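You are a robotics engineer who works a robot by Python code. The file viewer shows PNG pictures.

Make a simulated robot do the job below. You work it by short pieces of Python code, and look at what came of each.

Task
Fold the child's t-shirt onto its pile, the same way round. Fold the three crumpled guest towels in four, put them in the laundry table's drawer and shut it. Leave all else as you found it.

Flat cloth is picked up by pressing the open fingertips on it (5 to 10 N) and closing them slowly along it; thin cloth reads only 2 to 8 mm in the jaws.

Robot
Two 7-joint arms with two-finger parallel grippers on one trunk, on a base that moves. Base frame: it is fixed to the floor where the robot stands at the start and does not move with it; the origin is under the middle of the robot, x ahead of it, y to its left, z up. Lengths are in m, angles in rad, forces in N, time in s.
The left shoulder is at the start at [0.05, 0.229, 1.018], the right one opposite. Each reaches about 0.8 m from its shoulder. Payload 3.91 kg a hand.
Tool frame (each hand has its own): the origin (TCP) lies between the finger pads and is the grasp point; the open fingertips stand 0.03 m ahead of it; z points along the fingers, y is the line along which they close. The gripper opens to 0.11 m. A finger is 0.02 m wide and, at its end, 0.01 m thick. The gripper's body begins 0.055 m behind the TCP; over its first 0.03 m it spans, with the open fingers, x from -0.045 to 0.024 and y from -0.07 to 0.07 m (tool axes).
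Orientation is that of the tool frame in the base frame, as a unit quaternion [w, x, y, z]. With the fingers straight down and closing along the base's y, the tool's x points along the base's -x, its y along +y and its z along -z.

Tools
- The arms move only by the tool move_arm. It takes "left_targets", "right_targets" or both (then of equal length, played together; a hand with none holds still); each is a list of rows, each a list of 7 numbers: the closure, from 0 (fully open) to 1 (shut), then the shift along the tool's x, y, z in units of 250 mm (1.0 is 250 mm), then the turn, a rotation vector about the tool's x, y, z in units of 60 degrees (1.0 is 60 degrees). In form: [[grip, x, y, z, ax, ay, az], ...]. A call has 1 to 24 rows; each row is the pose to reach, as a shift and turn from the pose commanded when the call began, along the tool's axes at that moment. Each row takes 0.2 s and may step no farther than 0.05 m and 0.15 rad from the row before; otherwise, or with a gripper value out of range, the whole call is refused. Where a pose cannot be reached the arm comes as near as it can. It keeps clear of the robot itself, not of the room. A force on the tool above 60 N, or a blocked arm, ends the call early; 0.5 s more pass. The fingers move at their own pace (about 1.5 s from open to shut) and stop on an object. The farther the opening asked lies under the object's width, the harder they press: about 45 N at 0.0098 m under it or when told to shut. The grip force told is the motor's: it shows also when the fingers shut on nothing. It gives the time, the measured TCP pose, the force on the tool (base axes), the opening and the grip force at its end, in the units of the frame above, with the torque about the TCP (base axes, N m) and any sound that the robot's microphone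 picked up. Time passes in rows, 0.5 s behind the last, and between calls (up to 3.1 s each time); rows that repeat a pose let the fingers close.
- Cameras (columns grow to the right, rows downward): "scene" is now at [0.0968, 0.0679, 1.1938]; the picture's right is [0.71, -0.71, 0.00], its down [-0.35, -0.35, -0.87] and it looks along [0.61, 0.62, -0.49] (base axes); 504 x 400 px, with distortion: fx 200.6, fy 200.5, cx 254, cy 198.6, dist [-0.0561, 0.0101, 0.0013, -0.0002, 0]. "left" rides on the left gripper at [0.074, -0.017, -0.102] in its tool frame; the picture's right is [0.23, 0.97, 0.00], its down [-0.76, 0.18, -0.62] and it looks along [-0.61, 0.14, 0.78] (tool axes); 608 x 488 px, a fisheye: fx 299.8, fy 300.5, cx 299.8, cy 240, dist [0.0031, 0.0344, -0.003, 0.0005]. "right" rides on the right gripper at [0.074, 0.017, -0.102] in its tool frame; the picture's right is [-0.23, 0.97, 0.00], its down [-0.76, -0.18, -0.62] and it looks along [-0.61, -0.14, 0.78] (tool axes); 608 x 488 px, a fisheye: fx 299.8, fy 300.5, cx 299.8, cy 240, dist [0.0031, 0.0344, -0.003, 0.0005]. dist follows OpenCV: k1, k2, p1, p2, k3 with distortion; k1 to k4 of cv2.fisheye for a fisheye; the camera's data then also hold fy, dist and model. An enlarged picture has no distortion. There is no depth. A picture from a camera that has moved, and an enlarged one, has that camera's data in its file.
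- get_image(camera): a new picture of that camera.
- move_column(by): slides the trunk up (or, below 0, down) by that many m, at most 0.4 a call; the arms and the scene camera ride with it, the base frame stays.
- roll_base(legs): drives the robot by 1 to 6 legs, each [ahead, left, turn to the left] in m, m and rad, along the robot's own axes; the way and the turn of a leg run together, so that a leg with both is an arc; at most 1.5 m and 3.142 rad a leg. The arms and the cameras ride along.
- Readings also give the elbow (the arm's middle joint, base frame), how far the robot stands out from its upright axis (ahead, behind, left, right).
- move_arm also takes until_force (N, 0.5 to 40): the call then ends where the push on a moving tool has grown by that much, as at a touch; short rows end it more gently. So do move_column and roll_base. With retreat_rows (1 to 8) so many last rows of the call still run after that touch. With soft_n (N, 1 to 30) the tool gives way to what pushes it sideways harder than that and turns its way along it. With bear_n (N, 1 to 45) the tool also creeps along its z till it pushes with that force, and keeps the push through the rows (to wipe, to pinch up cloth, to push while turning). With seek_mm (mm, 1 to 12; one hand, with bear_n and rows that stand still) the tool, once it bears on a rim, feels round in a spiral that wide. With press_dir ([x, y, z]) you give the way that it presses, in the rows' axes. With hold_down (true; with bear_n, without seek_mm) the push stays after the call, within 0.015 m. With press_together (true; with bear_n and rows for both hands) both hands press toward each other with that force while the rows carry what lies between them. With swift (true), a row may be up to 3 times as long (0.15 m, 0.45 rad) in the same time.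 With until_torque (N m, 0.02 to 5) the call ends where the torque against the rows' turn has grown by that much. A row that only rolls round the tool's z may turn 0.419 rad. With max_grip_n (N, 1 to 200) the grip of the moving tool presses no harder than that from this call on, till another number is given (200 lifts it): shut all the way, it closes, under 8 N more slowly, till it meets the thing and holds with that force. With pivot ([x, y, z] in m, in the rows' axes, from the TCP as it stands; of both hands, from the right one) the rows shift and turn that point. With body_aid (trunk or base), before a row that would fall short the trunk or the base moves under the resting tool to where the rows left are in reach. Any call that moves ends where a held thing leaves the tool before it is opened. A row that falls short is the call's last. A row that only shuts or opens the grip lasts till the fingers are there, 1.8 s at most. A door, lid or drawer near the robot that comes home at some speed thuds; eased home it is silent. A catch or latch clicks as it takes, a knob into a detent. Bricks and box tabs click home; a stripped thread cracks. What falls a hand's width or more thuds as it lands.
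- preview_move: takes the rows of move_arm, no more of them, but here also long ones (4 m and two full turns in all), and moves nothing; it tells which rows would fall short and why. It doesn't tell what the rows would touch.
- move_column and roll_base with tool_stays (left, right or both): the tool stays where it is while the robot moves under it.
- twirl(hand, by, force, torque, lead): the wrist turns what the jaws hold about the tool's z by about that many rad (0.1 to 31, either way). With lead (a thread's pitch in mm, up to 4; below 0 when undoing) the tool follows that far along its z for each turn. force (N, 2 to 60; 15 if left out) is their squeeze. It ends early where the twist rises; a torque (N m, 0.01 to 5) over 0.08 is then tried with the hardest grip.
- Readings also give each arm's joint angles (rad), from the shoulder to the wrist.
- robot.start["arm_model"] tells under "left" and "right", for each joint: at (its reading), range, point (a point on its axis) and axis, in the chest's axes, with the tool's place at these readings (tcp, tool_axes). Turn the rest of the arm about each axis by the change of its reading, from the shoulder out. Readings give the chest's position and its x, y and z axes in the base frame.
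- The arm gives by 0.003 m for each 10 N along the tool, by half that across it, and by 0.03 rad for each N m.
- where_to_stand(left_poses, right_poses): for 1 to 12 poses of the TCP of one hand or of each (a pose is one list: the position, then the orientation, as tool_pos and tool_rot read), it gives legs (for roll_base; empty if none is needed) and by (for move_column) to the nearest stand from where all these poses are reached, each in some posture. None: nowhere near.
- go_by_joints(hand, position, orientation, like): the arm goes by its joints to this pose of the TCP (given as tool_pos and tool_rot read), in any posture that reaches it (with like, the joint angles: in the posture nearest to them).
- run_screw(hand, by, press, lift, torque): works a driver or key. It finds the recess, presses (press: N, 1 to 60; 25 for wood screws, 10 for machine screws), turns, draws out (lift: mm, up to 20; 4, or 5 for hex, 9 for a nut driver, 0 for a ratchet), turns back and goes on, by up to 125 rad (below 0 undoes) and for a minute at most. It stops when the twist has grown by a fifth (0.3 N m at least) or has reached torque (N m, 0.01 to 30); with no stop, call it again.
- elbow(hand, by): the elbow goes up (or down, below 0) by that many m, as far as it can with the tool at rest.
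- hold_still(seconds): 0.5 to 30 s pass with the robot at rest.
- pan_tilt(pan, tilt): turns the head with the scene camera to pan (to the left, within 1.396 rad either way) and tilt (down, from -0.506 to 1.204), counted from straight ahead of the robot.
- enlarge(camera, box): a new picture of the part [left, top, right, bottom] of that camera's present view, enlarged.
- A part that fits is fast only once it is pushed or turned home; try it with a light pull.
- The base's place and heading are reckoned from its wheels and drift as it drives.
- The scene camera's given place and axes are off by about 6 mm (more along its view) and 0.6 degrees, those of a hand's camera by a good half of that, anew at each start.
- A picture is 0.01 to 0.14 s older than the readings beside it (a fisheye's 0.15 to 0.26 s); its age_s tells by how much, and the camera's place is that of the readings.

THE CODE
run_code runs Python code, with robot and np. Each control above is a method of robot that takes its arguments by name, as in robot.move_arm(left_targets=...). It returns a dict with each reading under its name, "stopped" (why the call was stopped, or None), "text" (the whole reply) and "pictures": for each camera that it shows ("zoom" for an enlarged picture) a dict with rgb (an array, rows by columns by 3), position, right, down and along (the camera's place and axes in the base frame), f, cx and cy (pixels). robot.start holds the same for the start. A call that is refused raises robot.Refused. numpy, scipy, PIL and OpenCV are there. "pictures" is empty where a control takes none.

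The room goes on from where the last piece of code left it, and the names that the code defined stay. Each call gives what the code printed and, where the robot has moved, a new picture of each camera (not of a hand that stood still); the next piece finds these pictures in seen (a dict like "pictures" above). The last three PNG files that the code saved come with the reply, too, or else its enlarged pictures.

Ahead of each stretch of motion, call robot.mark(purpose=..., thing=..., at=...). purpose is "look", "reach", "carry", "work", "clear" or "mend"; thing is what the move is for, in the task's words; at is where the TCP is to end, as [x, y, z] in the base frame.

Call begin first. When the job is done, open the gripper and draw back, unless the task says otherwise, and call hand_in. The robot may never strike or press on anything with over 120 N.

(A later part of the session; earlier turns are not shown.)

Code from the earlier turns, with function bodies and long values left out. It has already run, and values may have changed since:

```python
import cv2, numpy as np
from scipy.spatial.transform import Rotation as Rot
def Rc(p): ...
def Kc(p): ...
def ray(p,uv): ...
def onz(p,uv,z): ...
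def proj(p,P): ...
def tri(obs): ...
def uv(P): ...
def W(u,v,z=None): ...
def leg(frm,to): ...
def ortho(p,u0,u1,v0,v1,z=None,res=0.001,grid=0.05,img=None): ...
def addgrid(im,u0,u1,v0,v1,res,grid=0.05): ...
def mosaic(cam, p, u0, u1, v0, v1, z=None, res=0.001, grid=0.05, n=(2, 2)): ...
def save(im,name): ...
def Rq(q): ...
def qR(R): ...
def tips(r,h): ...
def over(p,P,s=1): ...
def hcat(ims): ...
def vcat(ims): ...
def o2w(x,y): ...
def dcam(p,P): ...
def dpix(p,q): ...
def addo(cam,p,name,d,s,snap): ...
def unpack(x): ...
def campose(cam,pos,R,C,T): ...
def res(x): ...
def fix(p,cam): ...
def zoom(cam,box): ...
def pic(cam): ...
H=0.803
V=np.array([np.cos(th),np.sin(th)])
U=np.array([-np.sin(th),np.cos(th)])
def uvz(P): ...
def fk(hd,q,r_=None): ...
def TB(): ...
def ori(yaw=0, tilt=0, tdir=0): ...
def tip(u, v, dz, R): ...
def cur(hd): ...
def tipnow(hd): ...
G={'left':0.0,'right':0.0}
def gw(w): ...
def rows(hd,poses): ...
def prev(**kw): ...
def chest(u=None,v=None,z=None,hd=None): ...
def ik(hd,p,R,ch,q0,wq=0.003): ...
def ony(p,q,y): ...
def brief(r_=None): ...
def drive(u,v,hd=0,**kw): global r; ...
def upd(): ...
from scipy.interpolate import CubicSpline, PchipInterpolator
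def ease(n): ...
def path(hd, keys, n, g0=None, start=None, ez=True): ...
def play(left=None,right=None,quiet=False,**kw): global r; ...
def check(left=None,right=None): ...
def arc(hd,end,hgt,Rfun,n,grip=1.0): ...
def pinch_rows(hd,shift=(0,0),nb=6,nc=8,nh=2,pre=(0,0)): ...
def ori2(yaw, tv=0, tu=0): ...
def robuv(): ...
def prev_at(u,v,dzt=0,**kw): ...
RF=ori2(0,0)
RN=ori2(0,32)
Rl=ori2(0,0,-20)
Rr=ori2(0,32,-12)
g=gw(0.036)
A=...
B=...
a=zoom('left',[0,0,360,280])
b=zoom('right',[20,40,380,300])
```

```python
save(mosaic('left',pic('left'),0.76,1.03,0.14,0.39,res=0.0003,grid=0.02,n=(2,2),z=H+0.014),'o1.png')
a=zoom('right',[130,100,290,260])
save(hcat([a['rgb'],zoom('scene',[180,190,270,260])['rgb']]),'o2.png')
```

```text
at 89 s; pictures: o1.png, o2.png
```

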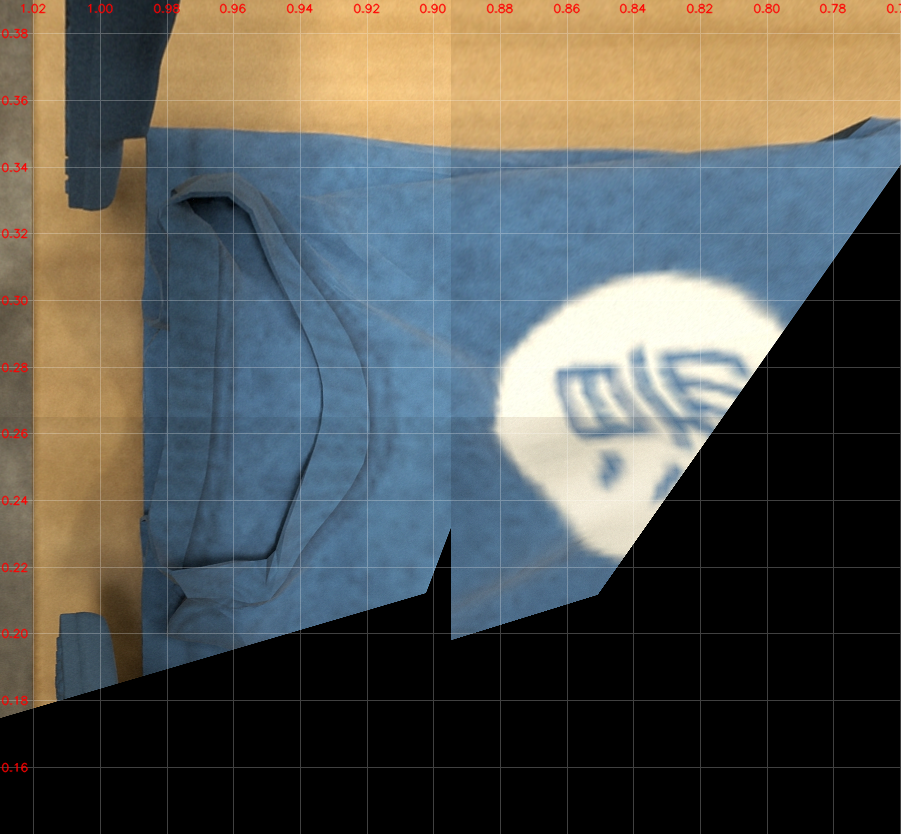

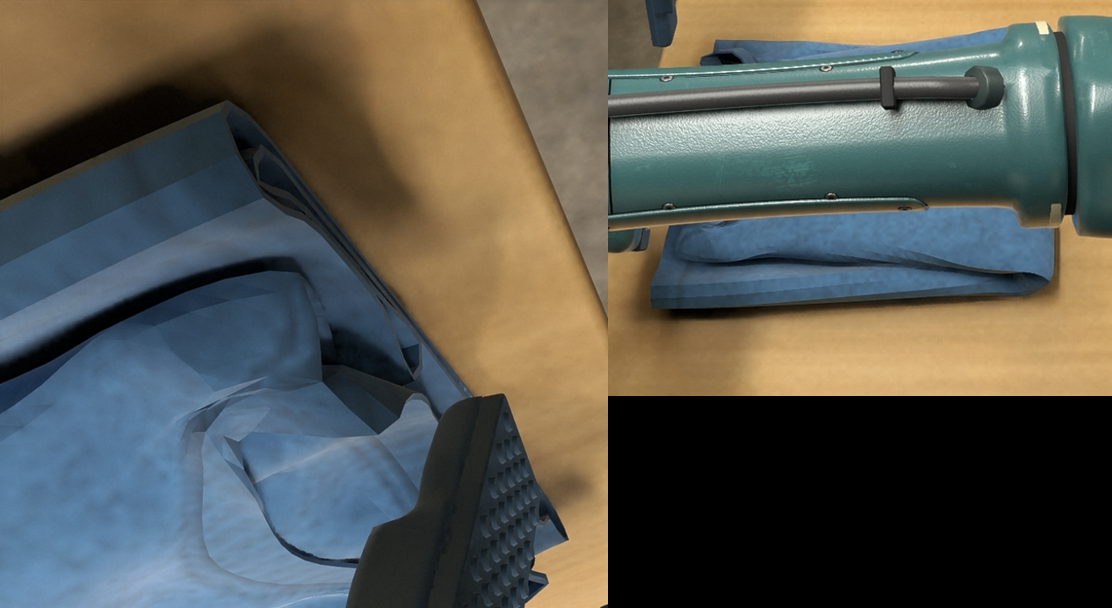

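```python
g=gw(0.052)
A=path('left',[((0.965,0.320,0.048),RF,g),((0.951,0.320,0.016),RF,g)],9)
B=path('right',[((0.965,0.205,0.052),RN,g),((0.951,0.208,0.022),RN,g)],9)
if check(A,B):
    robot.mark(purpose='reach',thing="child's t-shirt",at=A[-1][0].tolist())
    play(A,B)
    robot.mark(purpose='work',thing="child's t-shirt",at=tip(0.945,0.32,0.003,RF).tolist())
    play(left=pinch_rows('left',(-0.008,0),nb=10,nc=10,nh=3),right=pinch_rows('right',(-0.008,0),nb=10,nc=10,nh=3),bear_n=9)
a=zoom('left',[200,80,420,300]);b=zoom('right',[200,80,420,300])
save(hcat([a['rgb'],b['rgb']]),'o2.png')
```

```text
every row is in reach
t=91.5 stopped=None
 left tip(u,v,dz)=[0.9503, 0.3201, 0.0165] F=[-0.2, 0.2, 0.0] w=0.0504 gf=0.1 q=[1.0, 0.43, -1.03, 1.32, 1.0, -1.68, 0.72]
 right tip(u,v,dz)=[0.9511, 0.2094, 0.022] F=[-0.9, -0.4, 0.2] w=0.0504 gf=0.1 q=[1.14, -0.22, -1.68, 1.42, 0.6, -1.56, 1.7]
  > left joints allow a turn about the tool's z of: [3.84, -2.443]
  > right joints allow a turn about the tool's z of: [1.745, -5.061]
  > stops so far: 1
t=101.9 stopped=None
 left tip(u,v,dz)=[0.9434, 0.3207, 0.0059] F=[-0.4, 1.4, 8.7] w=0.0080 gf=40.8 q=[0.98, 0.41, -1.04, 1.3, 0.99, -1.65, 0.72]
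 right tip(u,v,dz)=[0.9451, 0.218, 0.0107] F=[-1.0, 0.5, 10.4] w=0.0077 gf=10.0 q=[1.12, -0.21, -1.69, 1.39, 0.58, -1.53, 1.68]
  > left joints allow a turn about the tool's z of: [3.84, -2.443]
  > right joints allow a turn about the tool's z of: [1.92, -5.061]
  > stops so far: 1
at 102 s; pictures: scene, right, left, o2.png
```

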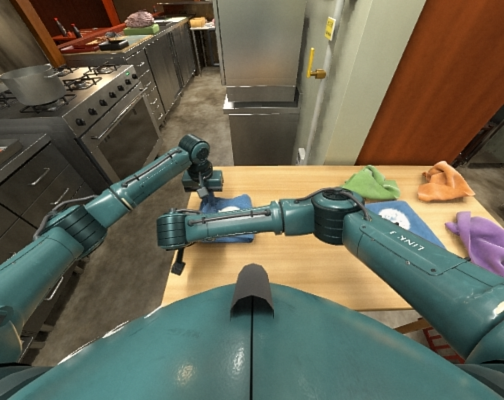

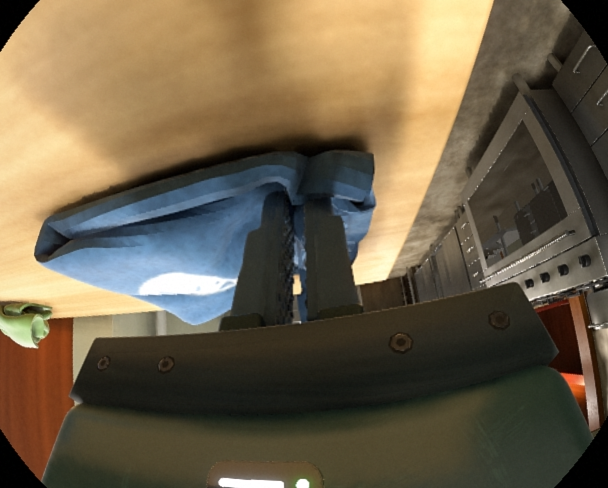

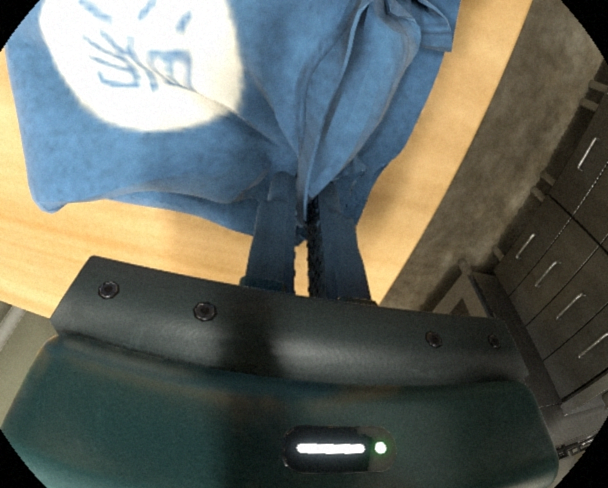

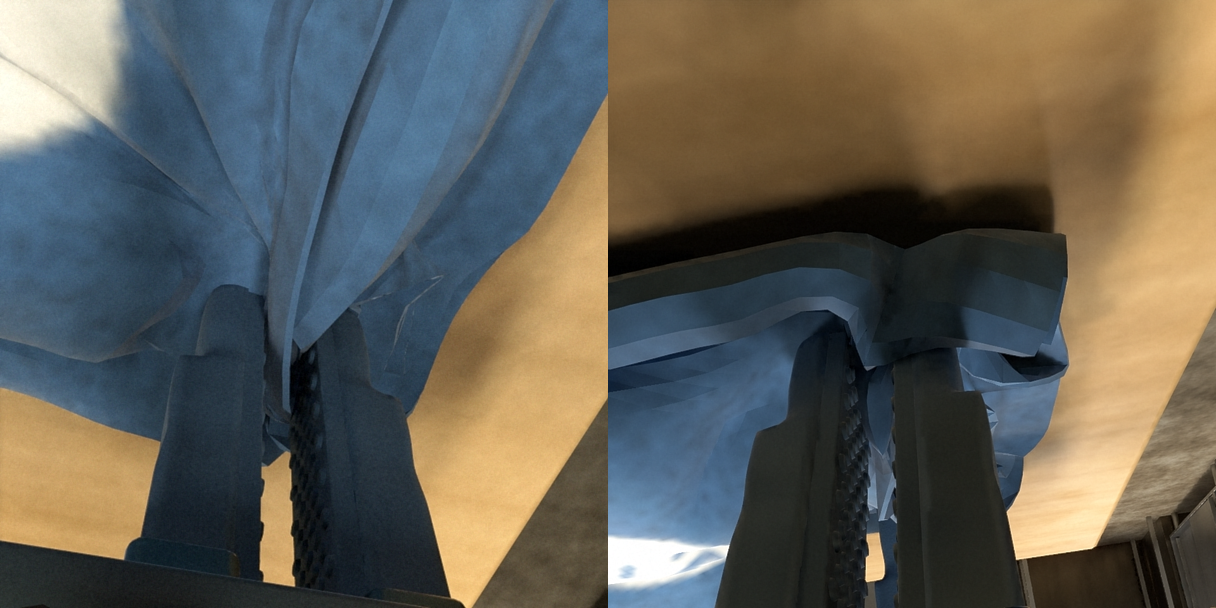

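```python
A=path('left',[((0.935,0.321,0.04),RF,1),((0.89,0.321,0.105),RF,1)],9)
B=path('right',[((0.936,0.217,0.045),RN,1),((0.89,0.216,0.11),RN,1)],9)
if check(A,B):
    robot.mark(purpose='carry',thing="child's t-shirt",at=tip(0.41,0.14,0.06,RF).tolist())
    play(A,B)
a=zoom('left',[120,0,480,300]);b=zoom('right',[120,0,480,300])
save(hcat([a['rgb'],b['rgb']]),'o2.png')
```

```text
every row is in reach
t=107.3 stopped=None
 left tip(u,v,dz)=[0.8884, 0.3204, 0.1001] F=[-0.1, -0.4, -0.4] w=0.0080 gf=40.5 q=[1.15, 0.3, -1.03, 1.33, 1.07, -1.84, 0.85]
 right tip(u,v,dz)=[0.8881, 0.2181, 0.1048] F=[-0.8, -0.1, 0.1] w=0.0073 gf=8.6 q=[1.26, -0.02, -1.52, 1.73, 0.72, -1.74, 1.65]
  > left joints allow a turn about the tool's z of: [3.84, -2.269]
  > right joints allow a turn about the tool's z of: [2.094, -5.061]
  > stops so far: 1
at 107 s; pictures: scene, right, left, o2.png
```

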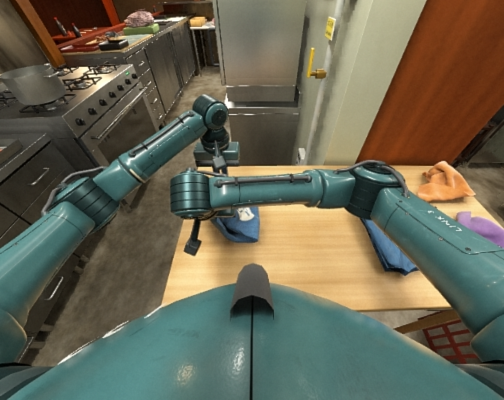

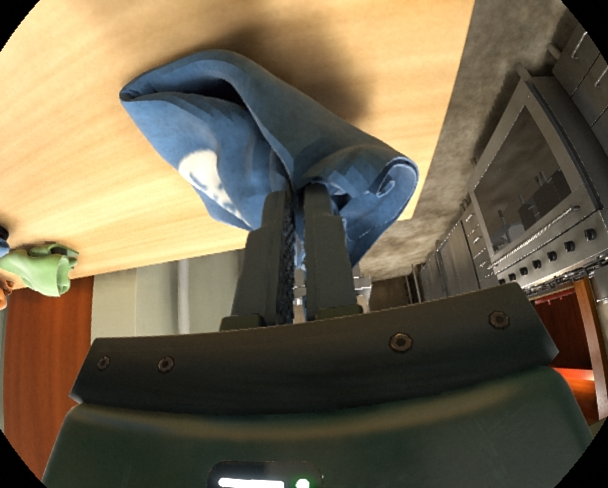

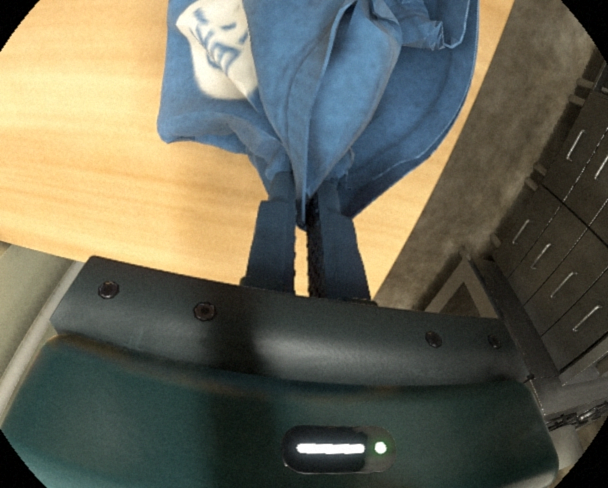

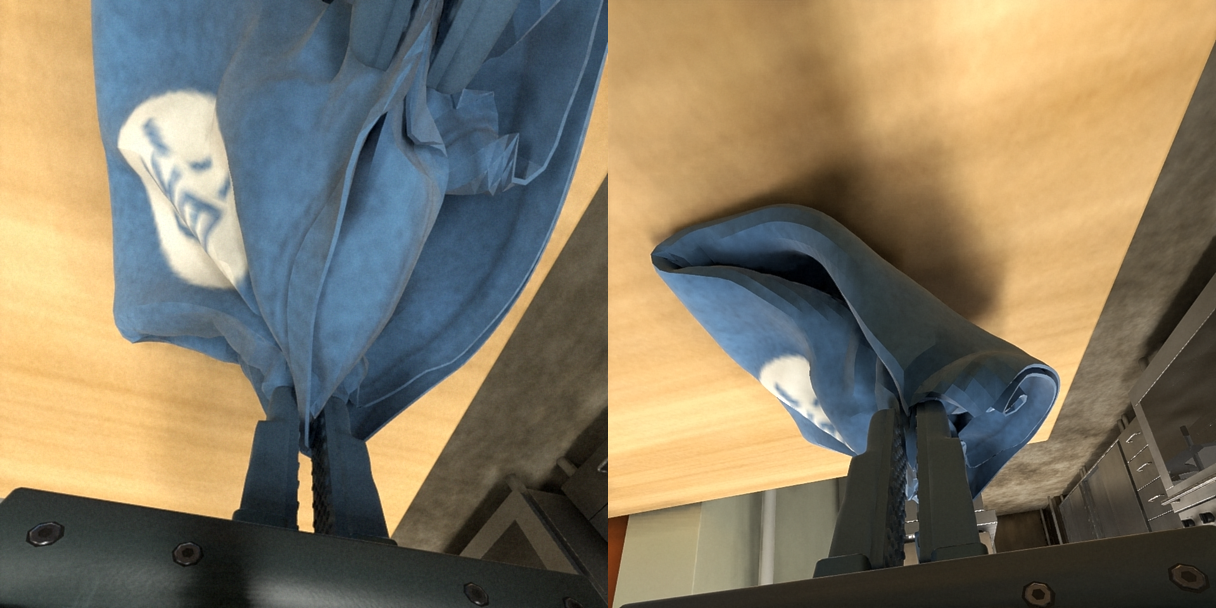

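```python
def rz(deg): return Rot.from_euler('z',deg,degrees=True).as_matrix()
def pair(c,ang,offs,Rs):
    # c: (u,v,dz) centre; offs: (du,dv,ddz) at ang=0; turned CCW by ang
    a=np.radians(ang);out=[]
    for o_,R in zip(offs,Rs):
        du=o_[0]*np.cos(a)+o_[1]*np.sin(a);dv=o_[1]*np.cos(a)-o_[0]*np.sin(a)
        out.append(((c[0]+du,c[1]+dv,c[2]+o_[2]),rz(ang)@R))
    return out
offs=[(0,0.056,0),(0,-0.050,0.005)];Rs=[RF,RN]
def pairpath(keys,n,g=1):
    K=np.array(keys,float);s=np.linspace(0,1,len(K));Q=PchipInterpolator(s,K)(np.clip(ease(n),0,1));A=[];B=[]
    for q in Q:
        a,b=pair(q[:3],q[3],offs,Rs);A.append((tip(*a[0],a[1]),a[1],g));B.append((tip(*b[0],b[1]),b[1],g))
    return A,B
A,B=pairpath([(0.888,0.266,0.10,0),(0.855,0.265,0.135,0),(0.83,0.26,0.155,0)],5)
ks=[pair(c,a,offs,Rs) for c,a in[((0.83,0.26,0.25),0),((0.80,0.25,0.25),50),((0.78,0.25,0.25),98),((0.78,0.28,0.2),98),((0.76,0.18,0.055),98)]]
prev_at(*robuv(),dzt=0.1,left=[k[0] for k in ks],right=[k[1] for k in ks])
```

```text
(np.float64(0.793006266885589), np.float64(-0.21019350409395993)) every row is in reach
at 110 s; pictures: scene
```

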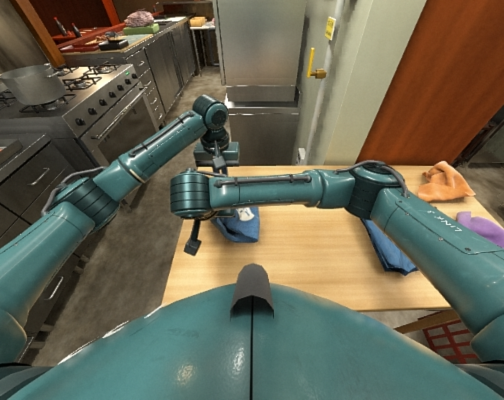

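```python
robot.mark(purpose='carry',thing="child's t-shirt",at=tip(0.41,0.15,0.06,RF).tolist())
play(A,B,quiet=True)
r=robot.move_column(by=0.10)
A,B=pairpath([(0.83,0.26,0.255,0),(0.81,0.26,0.255,49),(0.79,0.26,0.255,98)],18)
if check(A,B): play(A,B)
save(hcat([zoom('scene',[190,110,350,270])['rgb'],zoom('scene',[330,150,480,290])['rgb']]),'o2.png')
```

```text
every row is in reach
t=117.8 stopped=None
 left tip(u,v,dz)=[0.8458, 0.2526, 0.2553] F=[0.2, 0.0, -0.5] w=0.0073 gf=38.2 q=[1.36, 0.35, -1.25, 1.6, 1.37, -1.82, 2.91]
 right tip(u,v,dz)=[0.7401, 0.2666, 0.2617] F=[0.6, -1.6, -0.3] w=0.0066 gf=5.4 q=[1.39, 0.64, -1.36, 1.6, 1.82, -1.28, -0.8]
  > left joints allow a turn about the tool's z of: [5.934, 0.0]
  > right joints allow a turn about the tool's z of: [4.363, -2.094]
  > stops so far: 1
at 118 s; pictures: scene, right, left, o2.png
```

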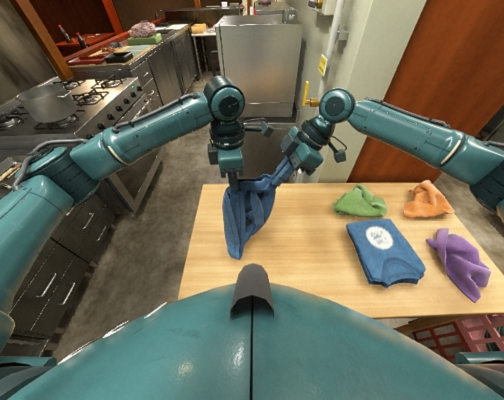

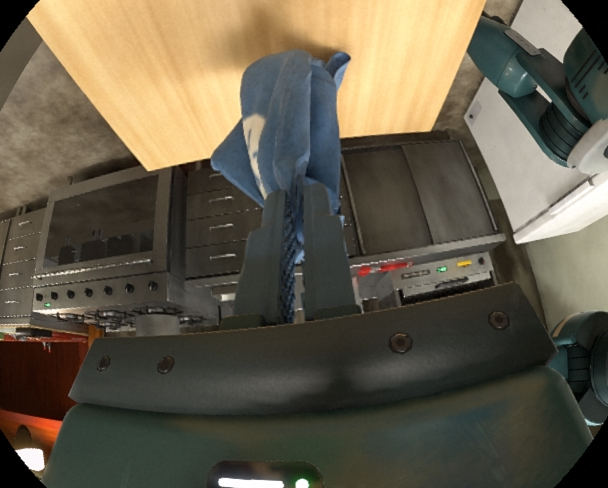

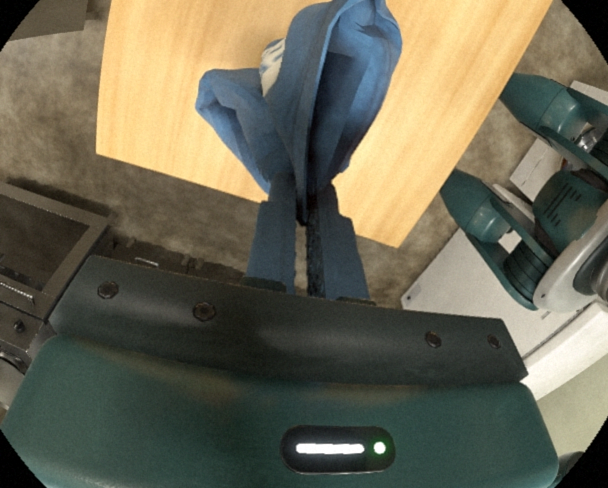

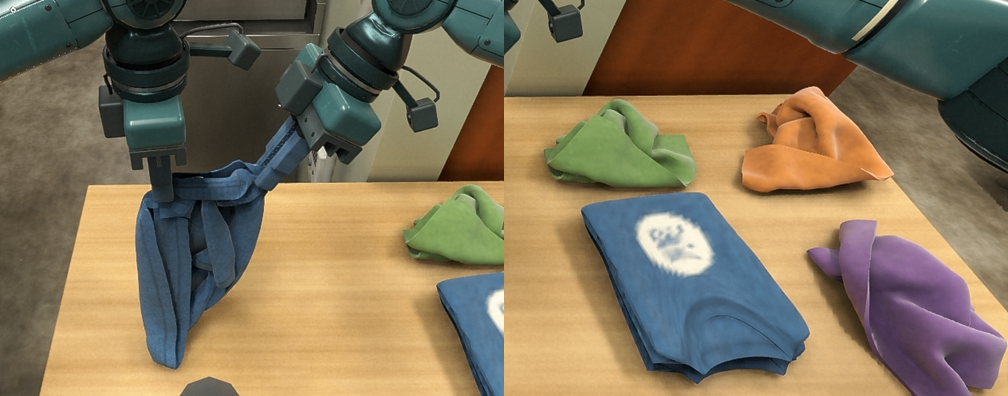

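```python
a=zoom('scene',[205,165,305,265]);b=zoom('left',[170,0,430,230]);c=zoom('right',[190,30,400,240])
save(hcat([cv2.resize(a['rgb'],None,fx=2,fy=2,interpolation=cv2.INTER_CUBIC)]),'o1.png')
save(hcat([b['rgb'],c['rgb']]),'o2.png')
Sn=pic('scene');Rn=pic('right');Ln=pic('left')
print(uvz(tri([(Sn,[237,259]),(Rn,[346,54])])[0]),tri([(Sn,[237,259]),(Rn,[346,54])])[1])
print(uvz(tri([(Ln,[204,72]),(Rn,[212,163])])[0]),tri([(Ln,[204,72]),(Rn,[212,163])])[1])
```

```text
[[0.8515 0.1807 0.7942]] [0.0022830205374005917, 0.002283020537400419]
[[0.8234 0.3371 0.967 ]] [0.0024954906251730006, 0.002495490625173078]
at 118 s; pictures: o1.png, o2.png
```

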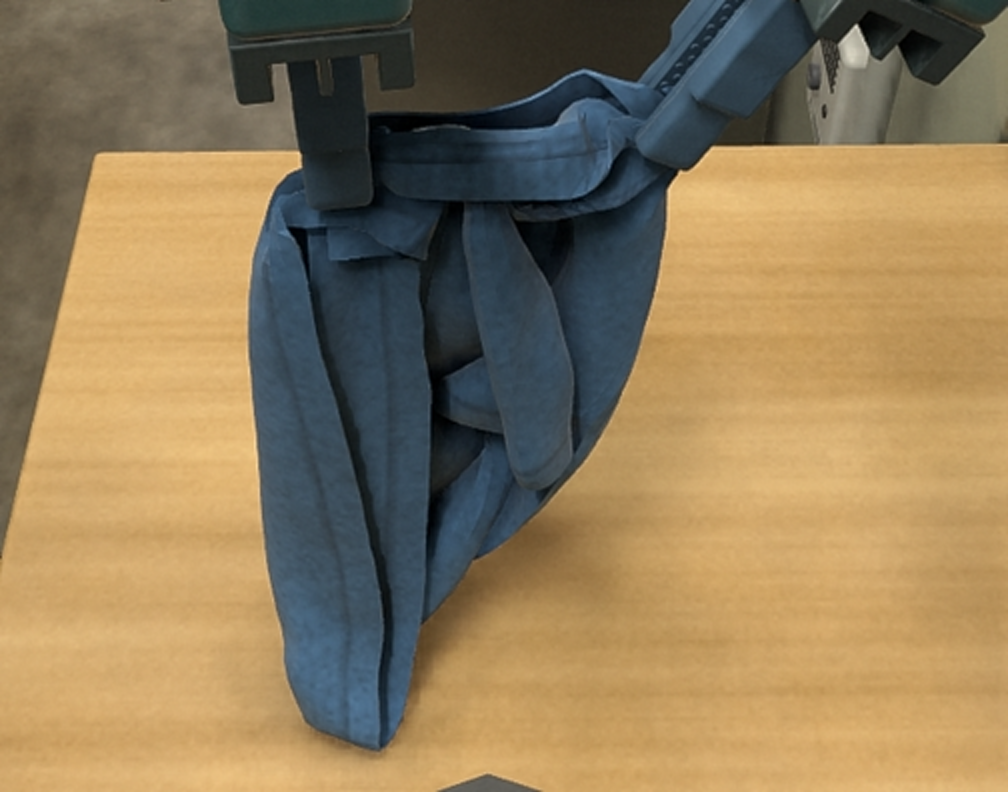

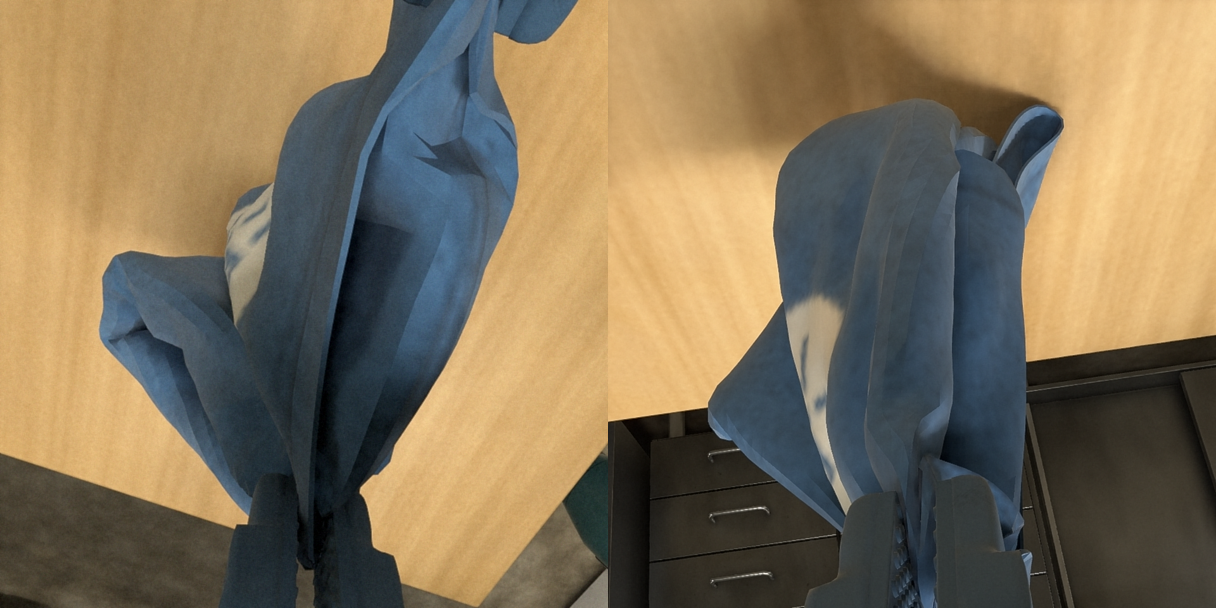

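```python
robot.mark(purpose='mend',thing="child's t-shirt",at=tip(0.60,0.32,0.02,RF).tolist())
A,B=pairpath([(0.79,0.26,0.255,98),(0.84,0.26,0.265,50),(0.885,0.26,0.265,0)],16)
A2,B2=pairpath([(0.885,0.26,0.265,0),(0.84,0.26,0.2,0),(0.80,0.26,0.15,0)],8)
if check(A+A2,B+B2):
    play(A+A2,B+B2)
    drive(0.64,-0.215)
    brief()
```

```text
every row is in reach
t=123.5 stopped=None
 left tip(u,v,dz)=[0.7995, 0.3166, 0.1506] F=[-0.2, -0.5, -0.5] w=0.0070 gf=35.9 q=[1.31, 0.13, -1.44, 1.13, 1.29, -1.54, 1.0]
 right tip(u,v,dz)=[0.8, 0.2104, 0.155] F=[-0.2, -0.2, 0.0] w=0.0042 gf=45.4 q=[1.31, 0.25, -1.74, 1.97, 0.7, -1.57, 1.79]
  > left joints allow a turn about the tool's z of: [4.014, -2.094]
  > right joints allow a turn about the tool's z of: [2.269, -4.712]
  > stops so far: 1
robot [[ 0.6424 -0.2169]] -0.0023660838153895525 None
t=125.6 stopped=None
 left tip(u,v,dz)=[0.6483, 0.3122, 0.1504] F=[0.3, -0.1, -0.7] w=0.0070 gf=36.0 q=[1.31, 0.13, -1.44, 1.13, 1.29, -1.54, 1.0]
 right tip(u,v,dz)=[0.6488, 0.2062, 0.1552] F=[-0.6, -0.3, 0.6] w=0.0042 gf=44.9 q=[1.31, 0.25, -1.74, 1.97, 0.7, -1.57, 1.79]
  > stops so far: 1
at 126 s; pictures: scene, right, left
```

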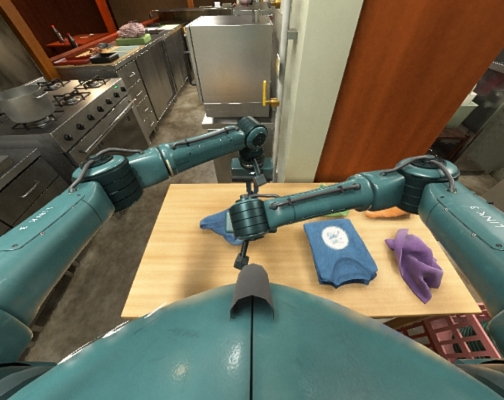

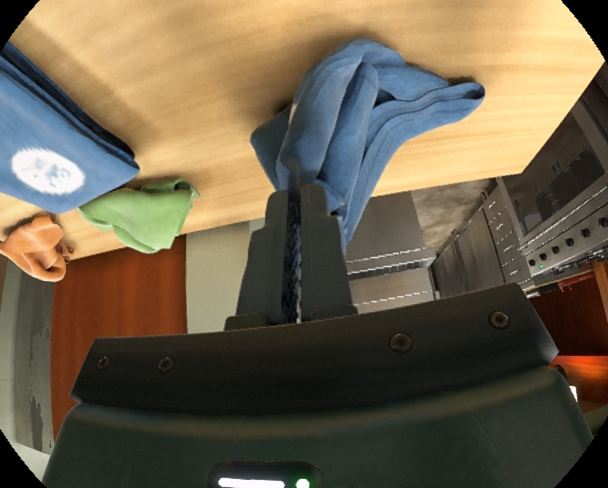

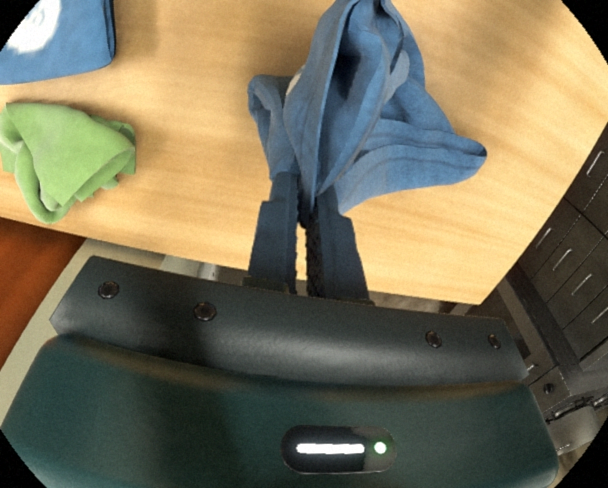

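```python
A,B=pairpath([(0.648,0.256,0.15,0),(0.62,0.256,0.085,0),(0.575,0.256,0.035,0),(0.555,0.256,0.02,0)],12)
if check(A,B): play(A,B)
a=zoom('left',[150,0,540,300]);b=zoom('right',[150,20,540,300])
save(hcat([a['rgb'],b['rgb']]),'o2.png')
```

```text
left hand would fall short: row 11, 12 (row 11: joint 2 at its end (1 is at the shoulder); short by 0.005 m and 0.0 rad; the last pose is in reach with the trunk moved by -0.05 m; with body_aid the robot looks for a place from which the rows are in reach)
at 126 s; pictures: scene, o2.png
```

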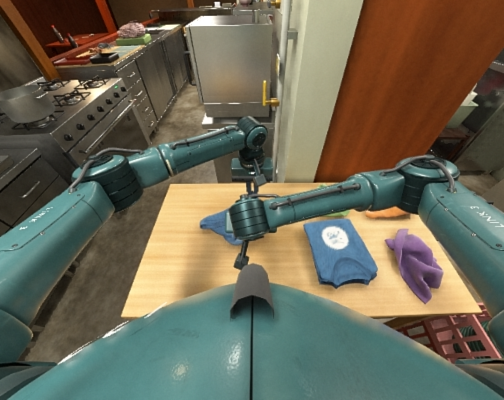

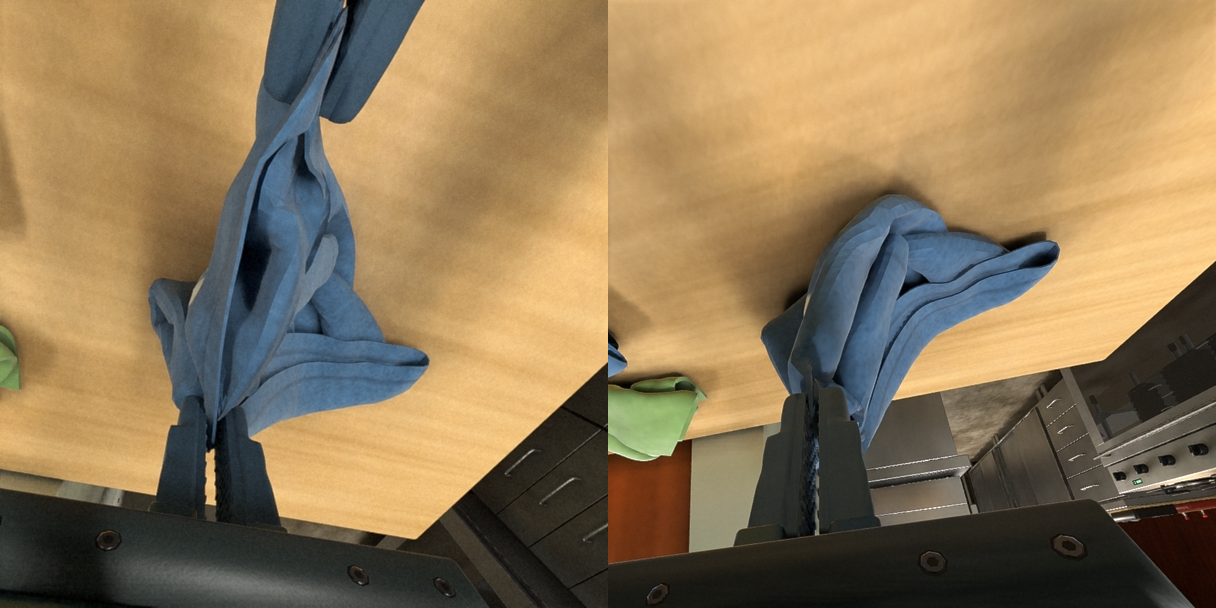

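```python
A,B=pairpath([(0.648,0.256,0.15,0),(0.62,0.245,0.085,0),(0.58,0.235,0.035,0),(0.56,0.23,0.02,0)],12)
if check(A,B):
    play(A,B,quiet=True)
    g=gw(0.05)
    tl=tipnow('left');tr=tipnow('right')
    A=path('left',[(tl+[-0.005,0,0.005],RF,g)],4)+path('left',[(tl+[0,0,0.07],RF,g),((0.80,0.26,0.17),ori2(-20,0),g),((0.90,0.2,0.2),ori2(-30,0),g)],15,g0=g,start=(tl+[-0.005,0,0.005],RF))
    B=path('right',[(tr+[-0.005,0,0.005],RN,g)],4)+path('right',[(tr+[0,-0.02,0.07],RN,g),((0.48,0.15,0.16),ori2(30,15),g),((0.43,0.16,0.2),ori2(60,0),g)],15,g0=g,start=(tr+[-0.005,0,0.005],RN))
    if check(A,B): play(A,B)
save(mosaic('scene',pic('scene'),0.46,0.96,0.03,0.43,res=0.0005,z=H+0.012),'o1.png')
```

```text
every row is in reach
every row is in reach
t=132.9 stopped=None
 left tip(u,v,dz)=[0.9003, 0.2016, 0.1992] F=[0.3, -0.3, -0.4] w=0.0497 gf=0.1 q=[1.3, 1.03, -1.37, 1.95, 1.43, -1.59, 0.38]
 right tip(u,v,dz)=[0.4299, 0.1598, 0.2002] F=[-0.2, 0.2, 0.1] w=0.0500 gf=0.0 q=[1.72, 0.96, -1.89, 2.13, 1.53, -1.36, 0.12]
  > left joints allow a turn about the tool's z of: [3.316, -2.618]
  > right joints allow a turn about the tool's z of: [2.793, -2.967]
  > stops so far: 1
at 133 s; pictures: scene, right, left, o1.png
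```

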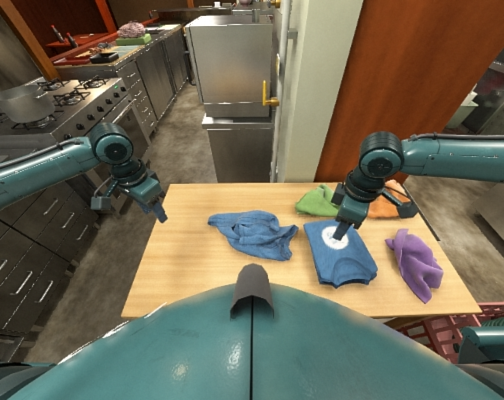

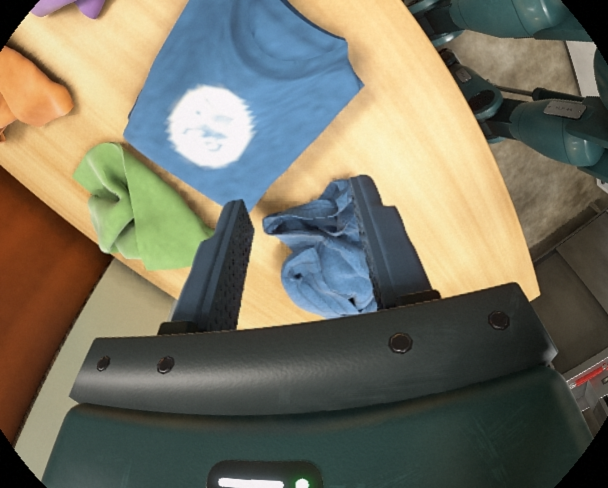

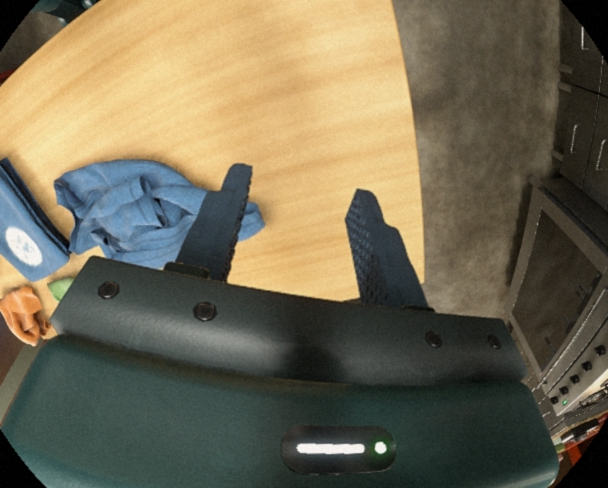

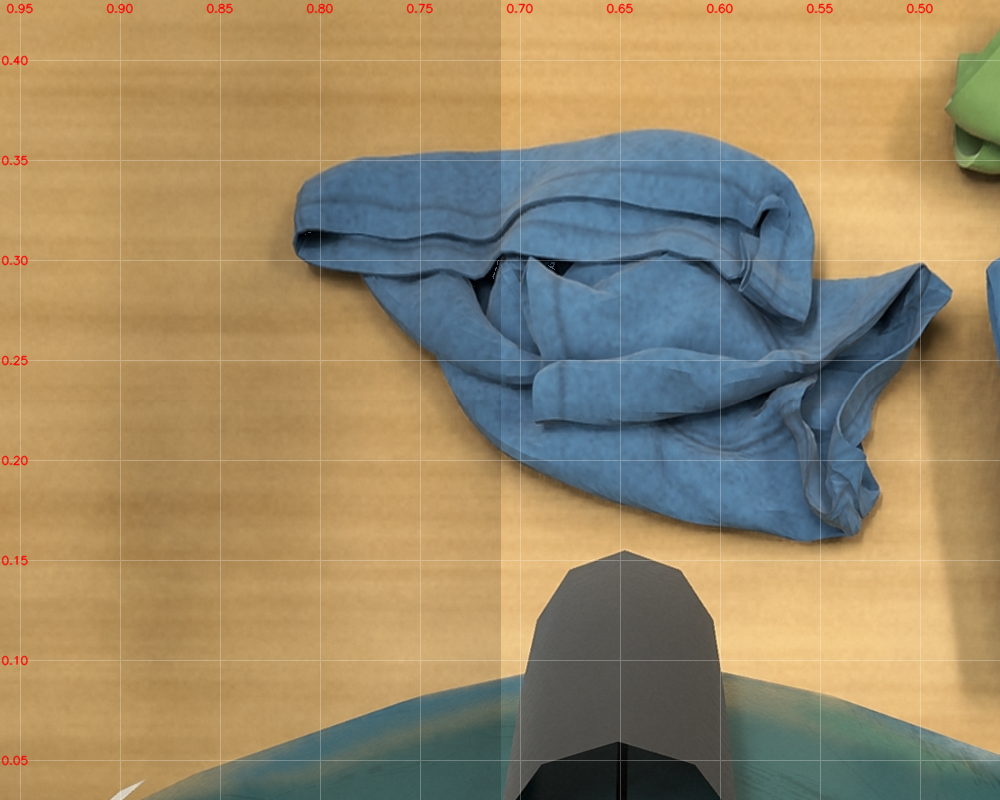

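```python
a=zoom('scene',[236,200,306,268]);b=zoom('left',[40,145,200,275]);c=zoom('right',[250,170,390,325])
save(cv2.resize(a['rgb'],None,fx=2,fy=2,interpolation=cv2.INTER_CUBIC),'o1.png')
save(cv2.resize(b['rgb'],None,fx=1.6,fy=1.6,interpolation=cv2.INTER_CUBIC),'o2.png')
save(cv2.resize(c['rgb'],None,fx=1.6,fy=1.6,interpolation=cv2.INTER_CUBIC),'o3.png')
```

```text
at 133 s; pictures: o1.png, o2.png, o3.png
```

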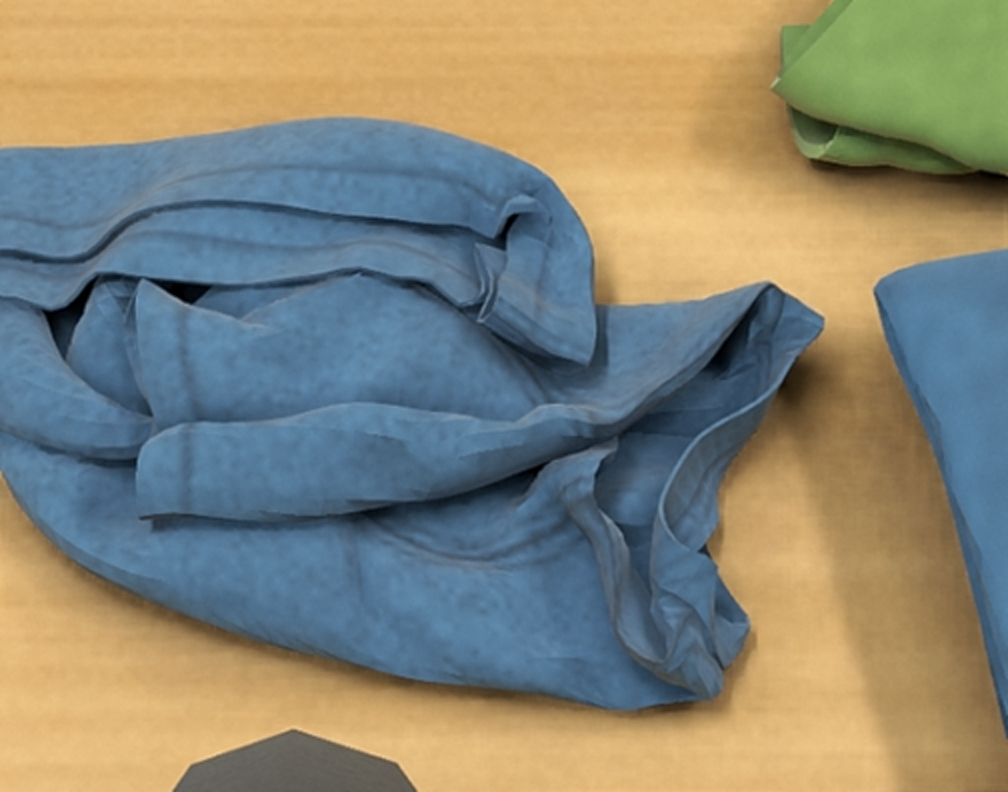

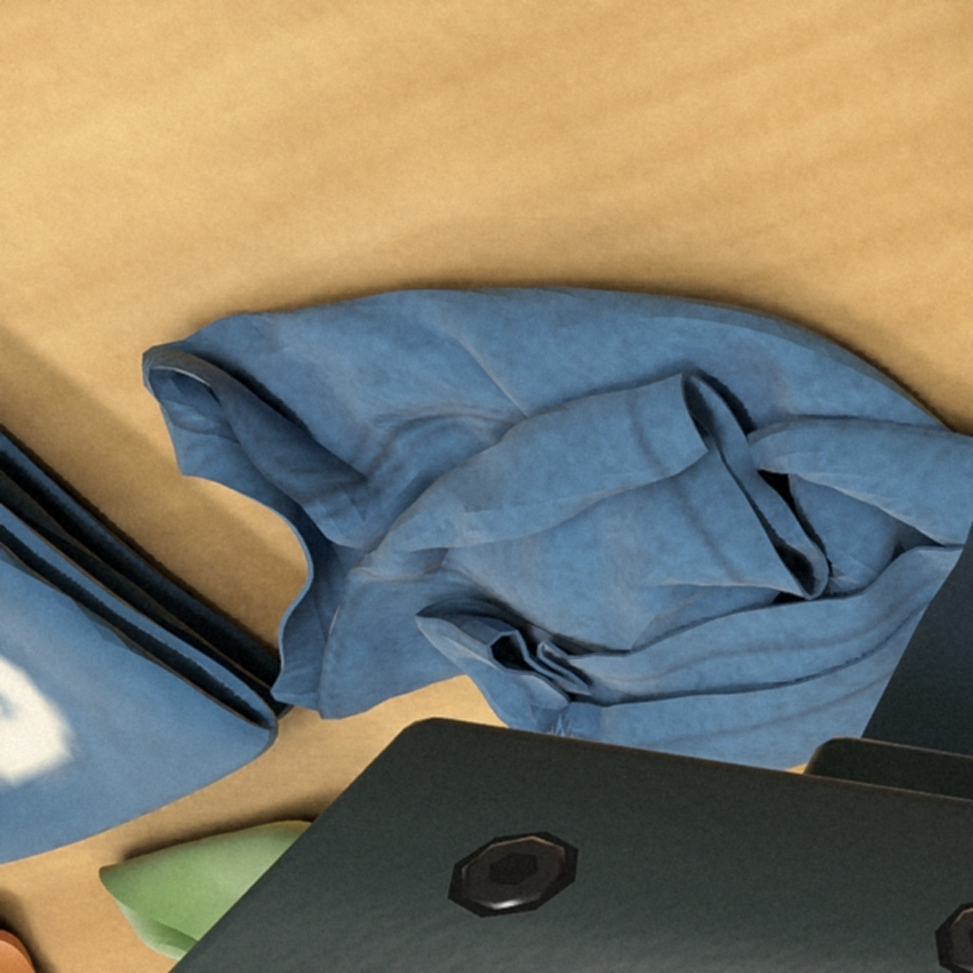

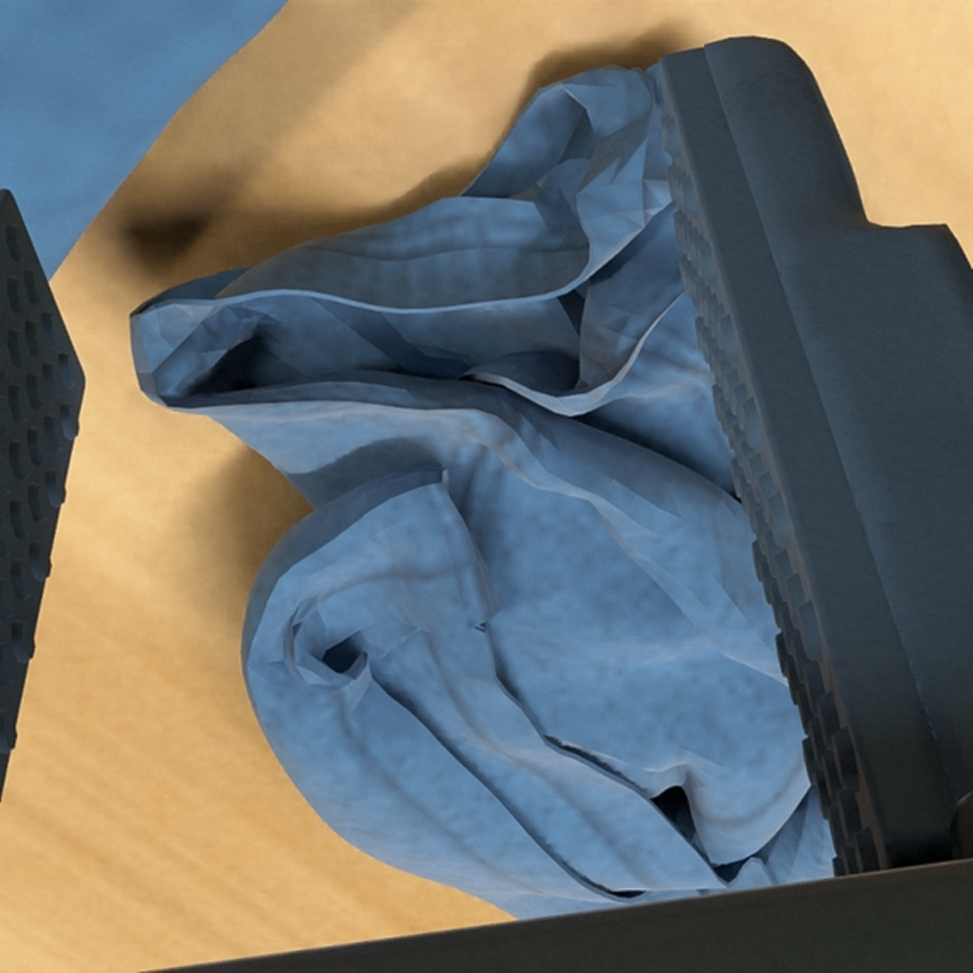

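```python
def T3(*o):
    P_,e_=tri([(p,np.array(q)/s) for p,q,s in o]);x=uvz(P_)[0];x[2]-=H;print(np.round(x,4),np.round(e_,4));return x
T3((a,(588,362),2),(b,(418,612),1.6),(c,(445,468),1.6))
T3((a,(480,320),2),(c,(487,625),1.6),(b,(530,635),1.6))
T3((a,(518,198),2),(c,(295,630),1.6))
T3((a,(768,283),2),(c,(165,405),1.6),(b,(323,717),1.6))
T3((a,(540,408),2),(c,(490,420),1.6))
T3((a,(360,274),2),(c,(545,738),1.6))
T3((a,(140,280),2),(b,(810,597),1.6))
```

```text
[0.5617 0.257  0.0305] [0.0016 0.0022 0.0012]
[0.5949 0.2721 0.0369] [0.0039 0.0051 0.0029]
[0.5771 0.3173 0.0294] [0.0013 0.0013]
[0.5061 0.2808 0.0383] [0.0008 0.0034 0.0029]
[0.5732 0.254  0.0094] [0.0013 0.0013]
[0.6274 0.2829 0.0457] [0.0025 0.0025]
[0.6932 0.2824 0.0386] [0.0007 0.0007]
at 133 s; pictures: none, as the robot has not moved
```

```python
def close_rows(hd,shift=(0,0),nb=6,nc=7,nh=2,pre=(0,0),w_last=0.012):
    p,R=cur(hd);g=G[hd];sh=np.r_[shift[0]*U+shift[1]*V,0];p=p+np.r_[pre[0]*U+pre[1]*V,0];g1=gw(w_last)
    return [(p,R,g)]*nb+[(p+sh*(i+1)/(nc+1),R,g+(g1-g)*(i+1)/nc) for i in range(nc)]+[(p+sh,R,1.0)]*(nh+1)
robot.mark(purpose='mend',thing="child's t-shirt",at=tip(0.788,0.318,0.0,RF).tolist())
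A=path('left',[((0.81,0.30,0.08),RF,gw(0.04)),((0.788,0.318,0.016),RF,gw(0.036))],14)
B=path('right',[((0.55,0.26,0.10),ori2(10,0),gw(0.042)),((0.572,0.272,0.05),RF,gw(0.042))],14)
if check(A,B): play(A,B)
a=zoom('left',[200,80,420,300]);b=zoom('right',[200,80,420,300])
save(hcat([a['rgb'],b['rgb']]),'o2.png')
save(hcat([mosaic('left',pic('left'),0.72,0.86,0.24,0.38,res=0.00025,grid=0.01,n=(1,1),z=H+0.005),mosaic('right',pic('right'),0.51,0.65,0.21,0.35,res=0.00025,grid=0.01,n=(1,1),z=H+0.032)]),'o1.png')
```

```text
every row is in reach
t=136.5 stopped=None
 left tip(u,v,dz)=[0.7876, 0.318, 0.016] F=[0.1, -0.2, 0.0] w=0.0357 gf=0.0 q=[1.08, 0.38, -1.46, 1.09, 1.19, -1.3, 0.73]
 right tip(u,v,dz)=[0.5718, 0.2716, 0.0493] F=[-0.6, -0.2, -0.1] w=0.0409 gf=0.1 q=[1.37, 0.28, -1.91, 1.31, 1.48, -1.15, 1.08]
  > left joints allow a turn about the tool's z of: [3.665, -2.269]
  > right joints allow a turn about the tool's z of: [1.92, -4.014]
  > stops so far: 1
at 137 s; pictures: scene, right, left, o2.png, o1.png
```

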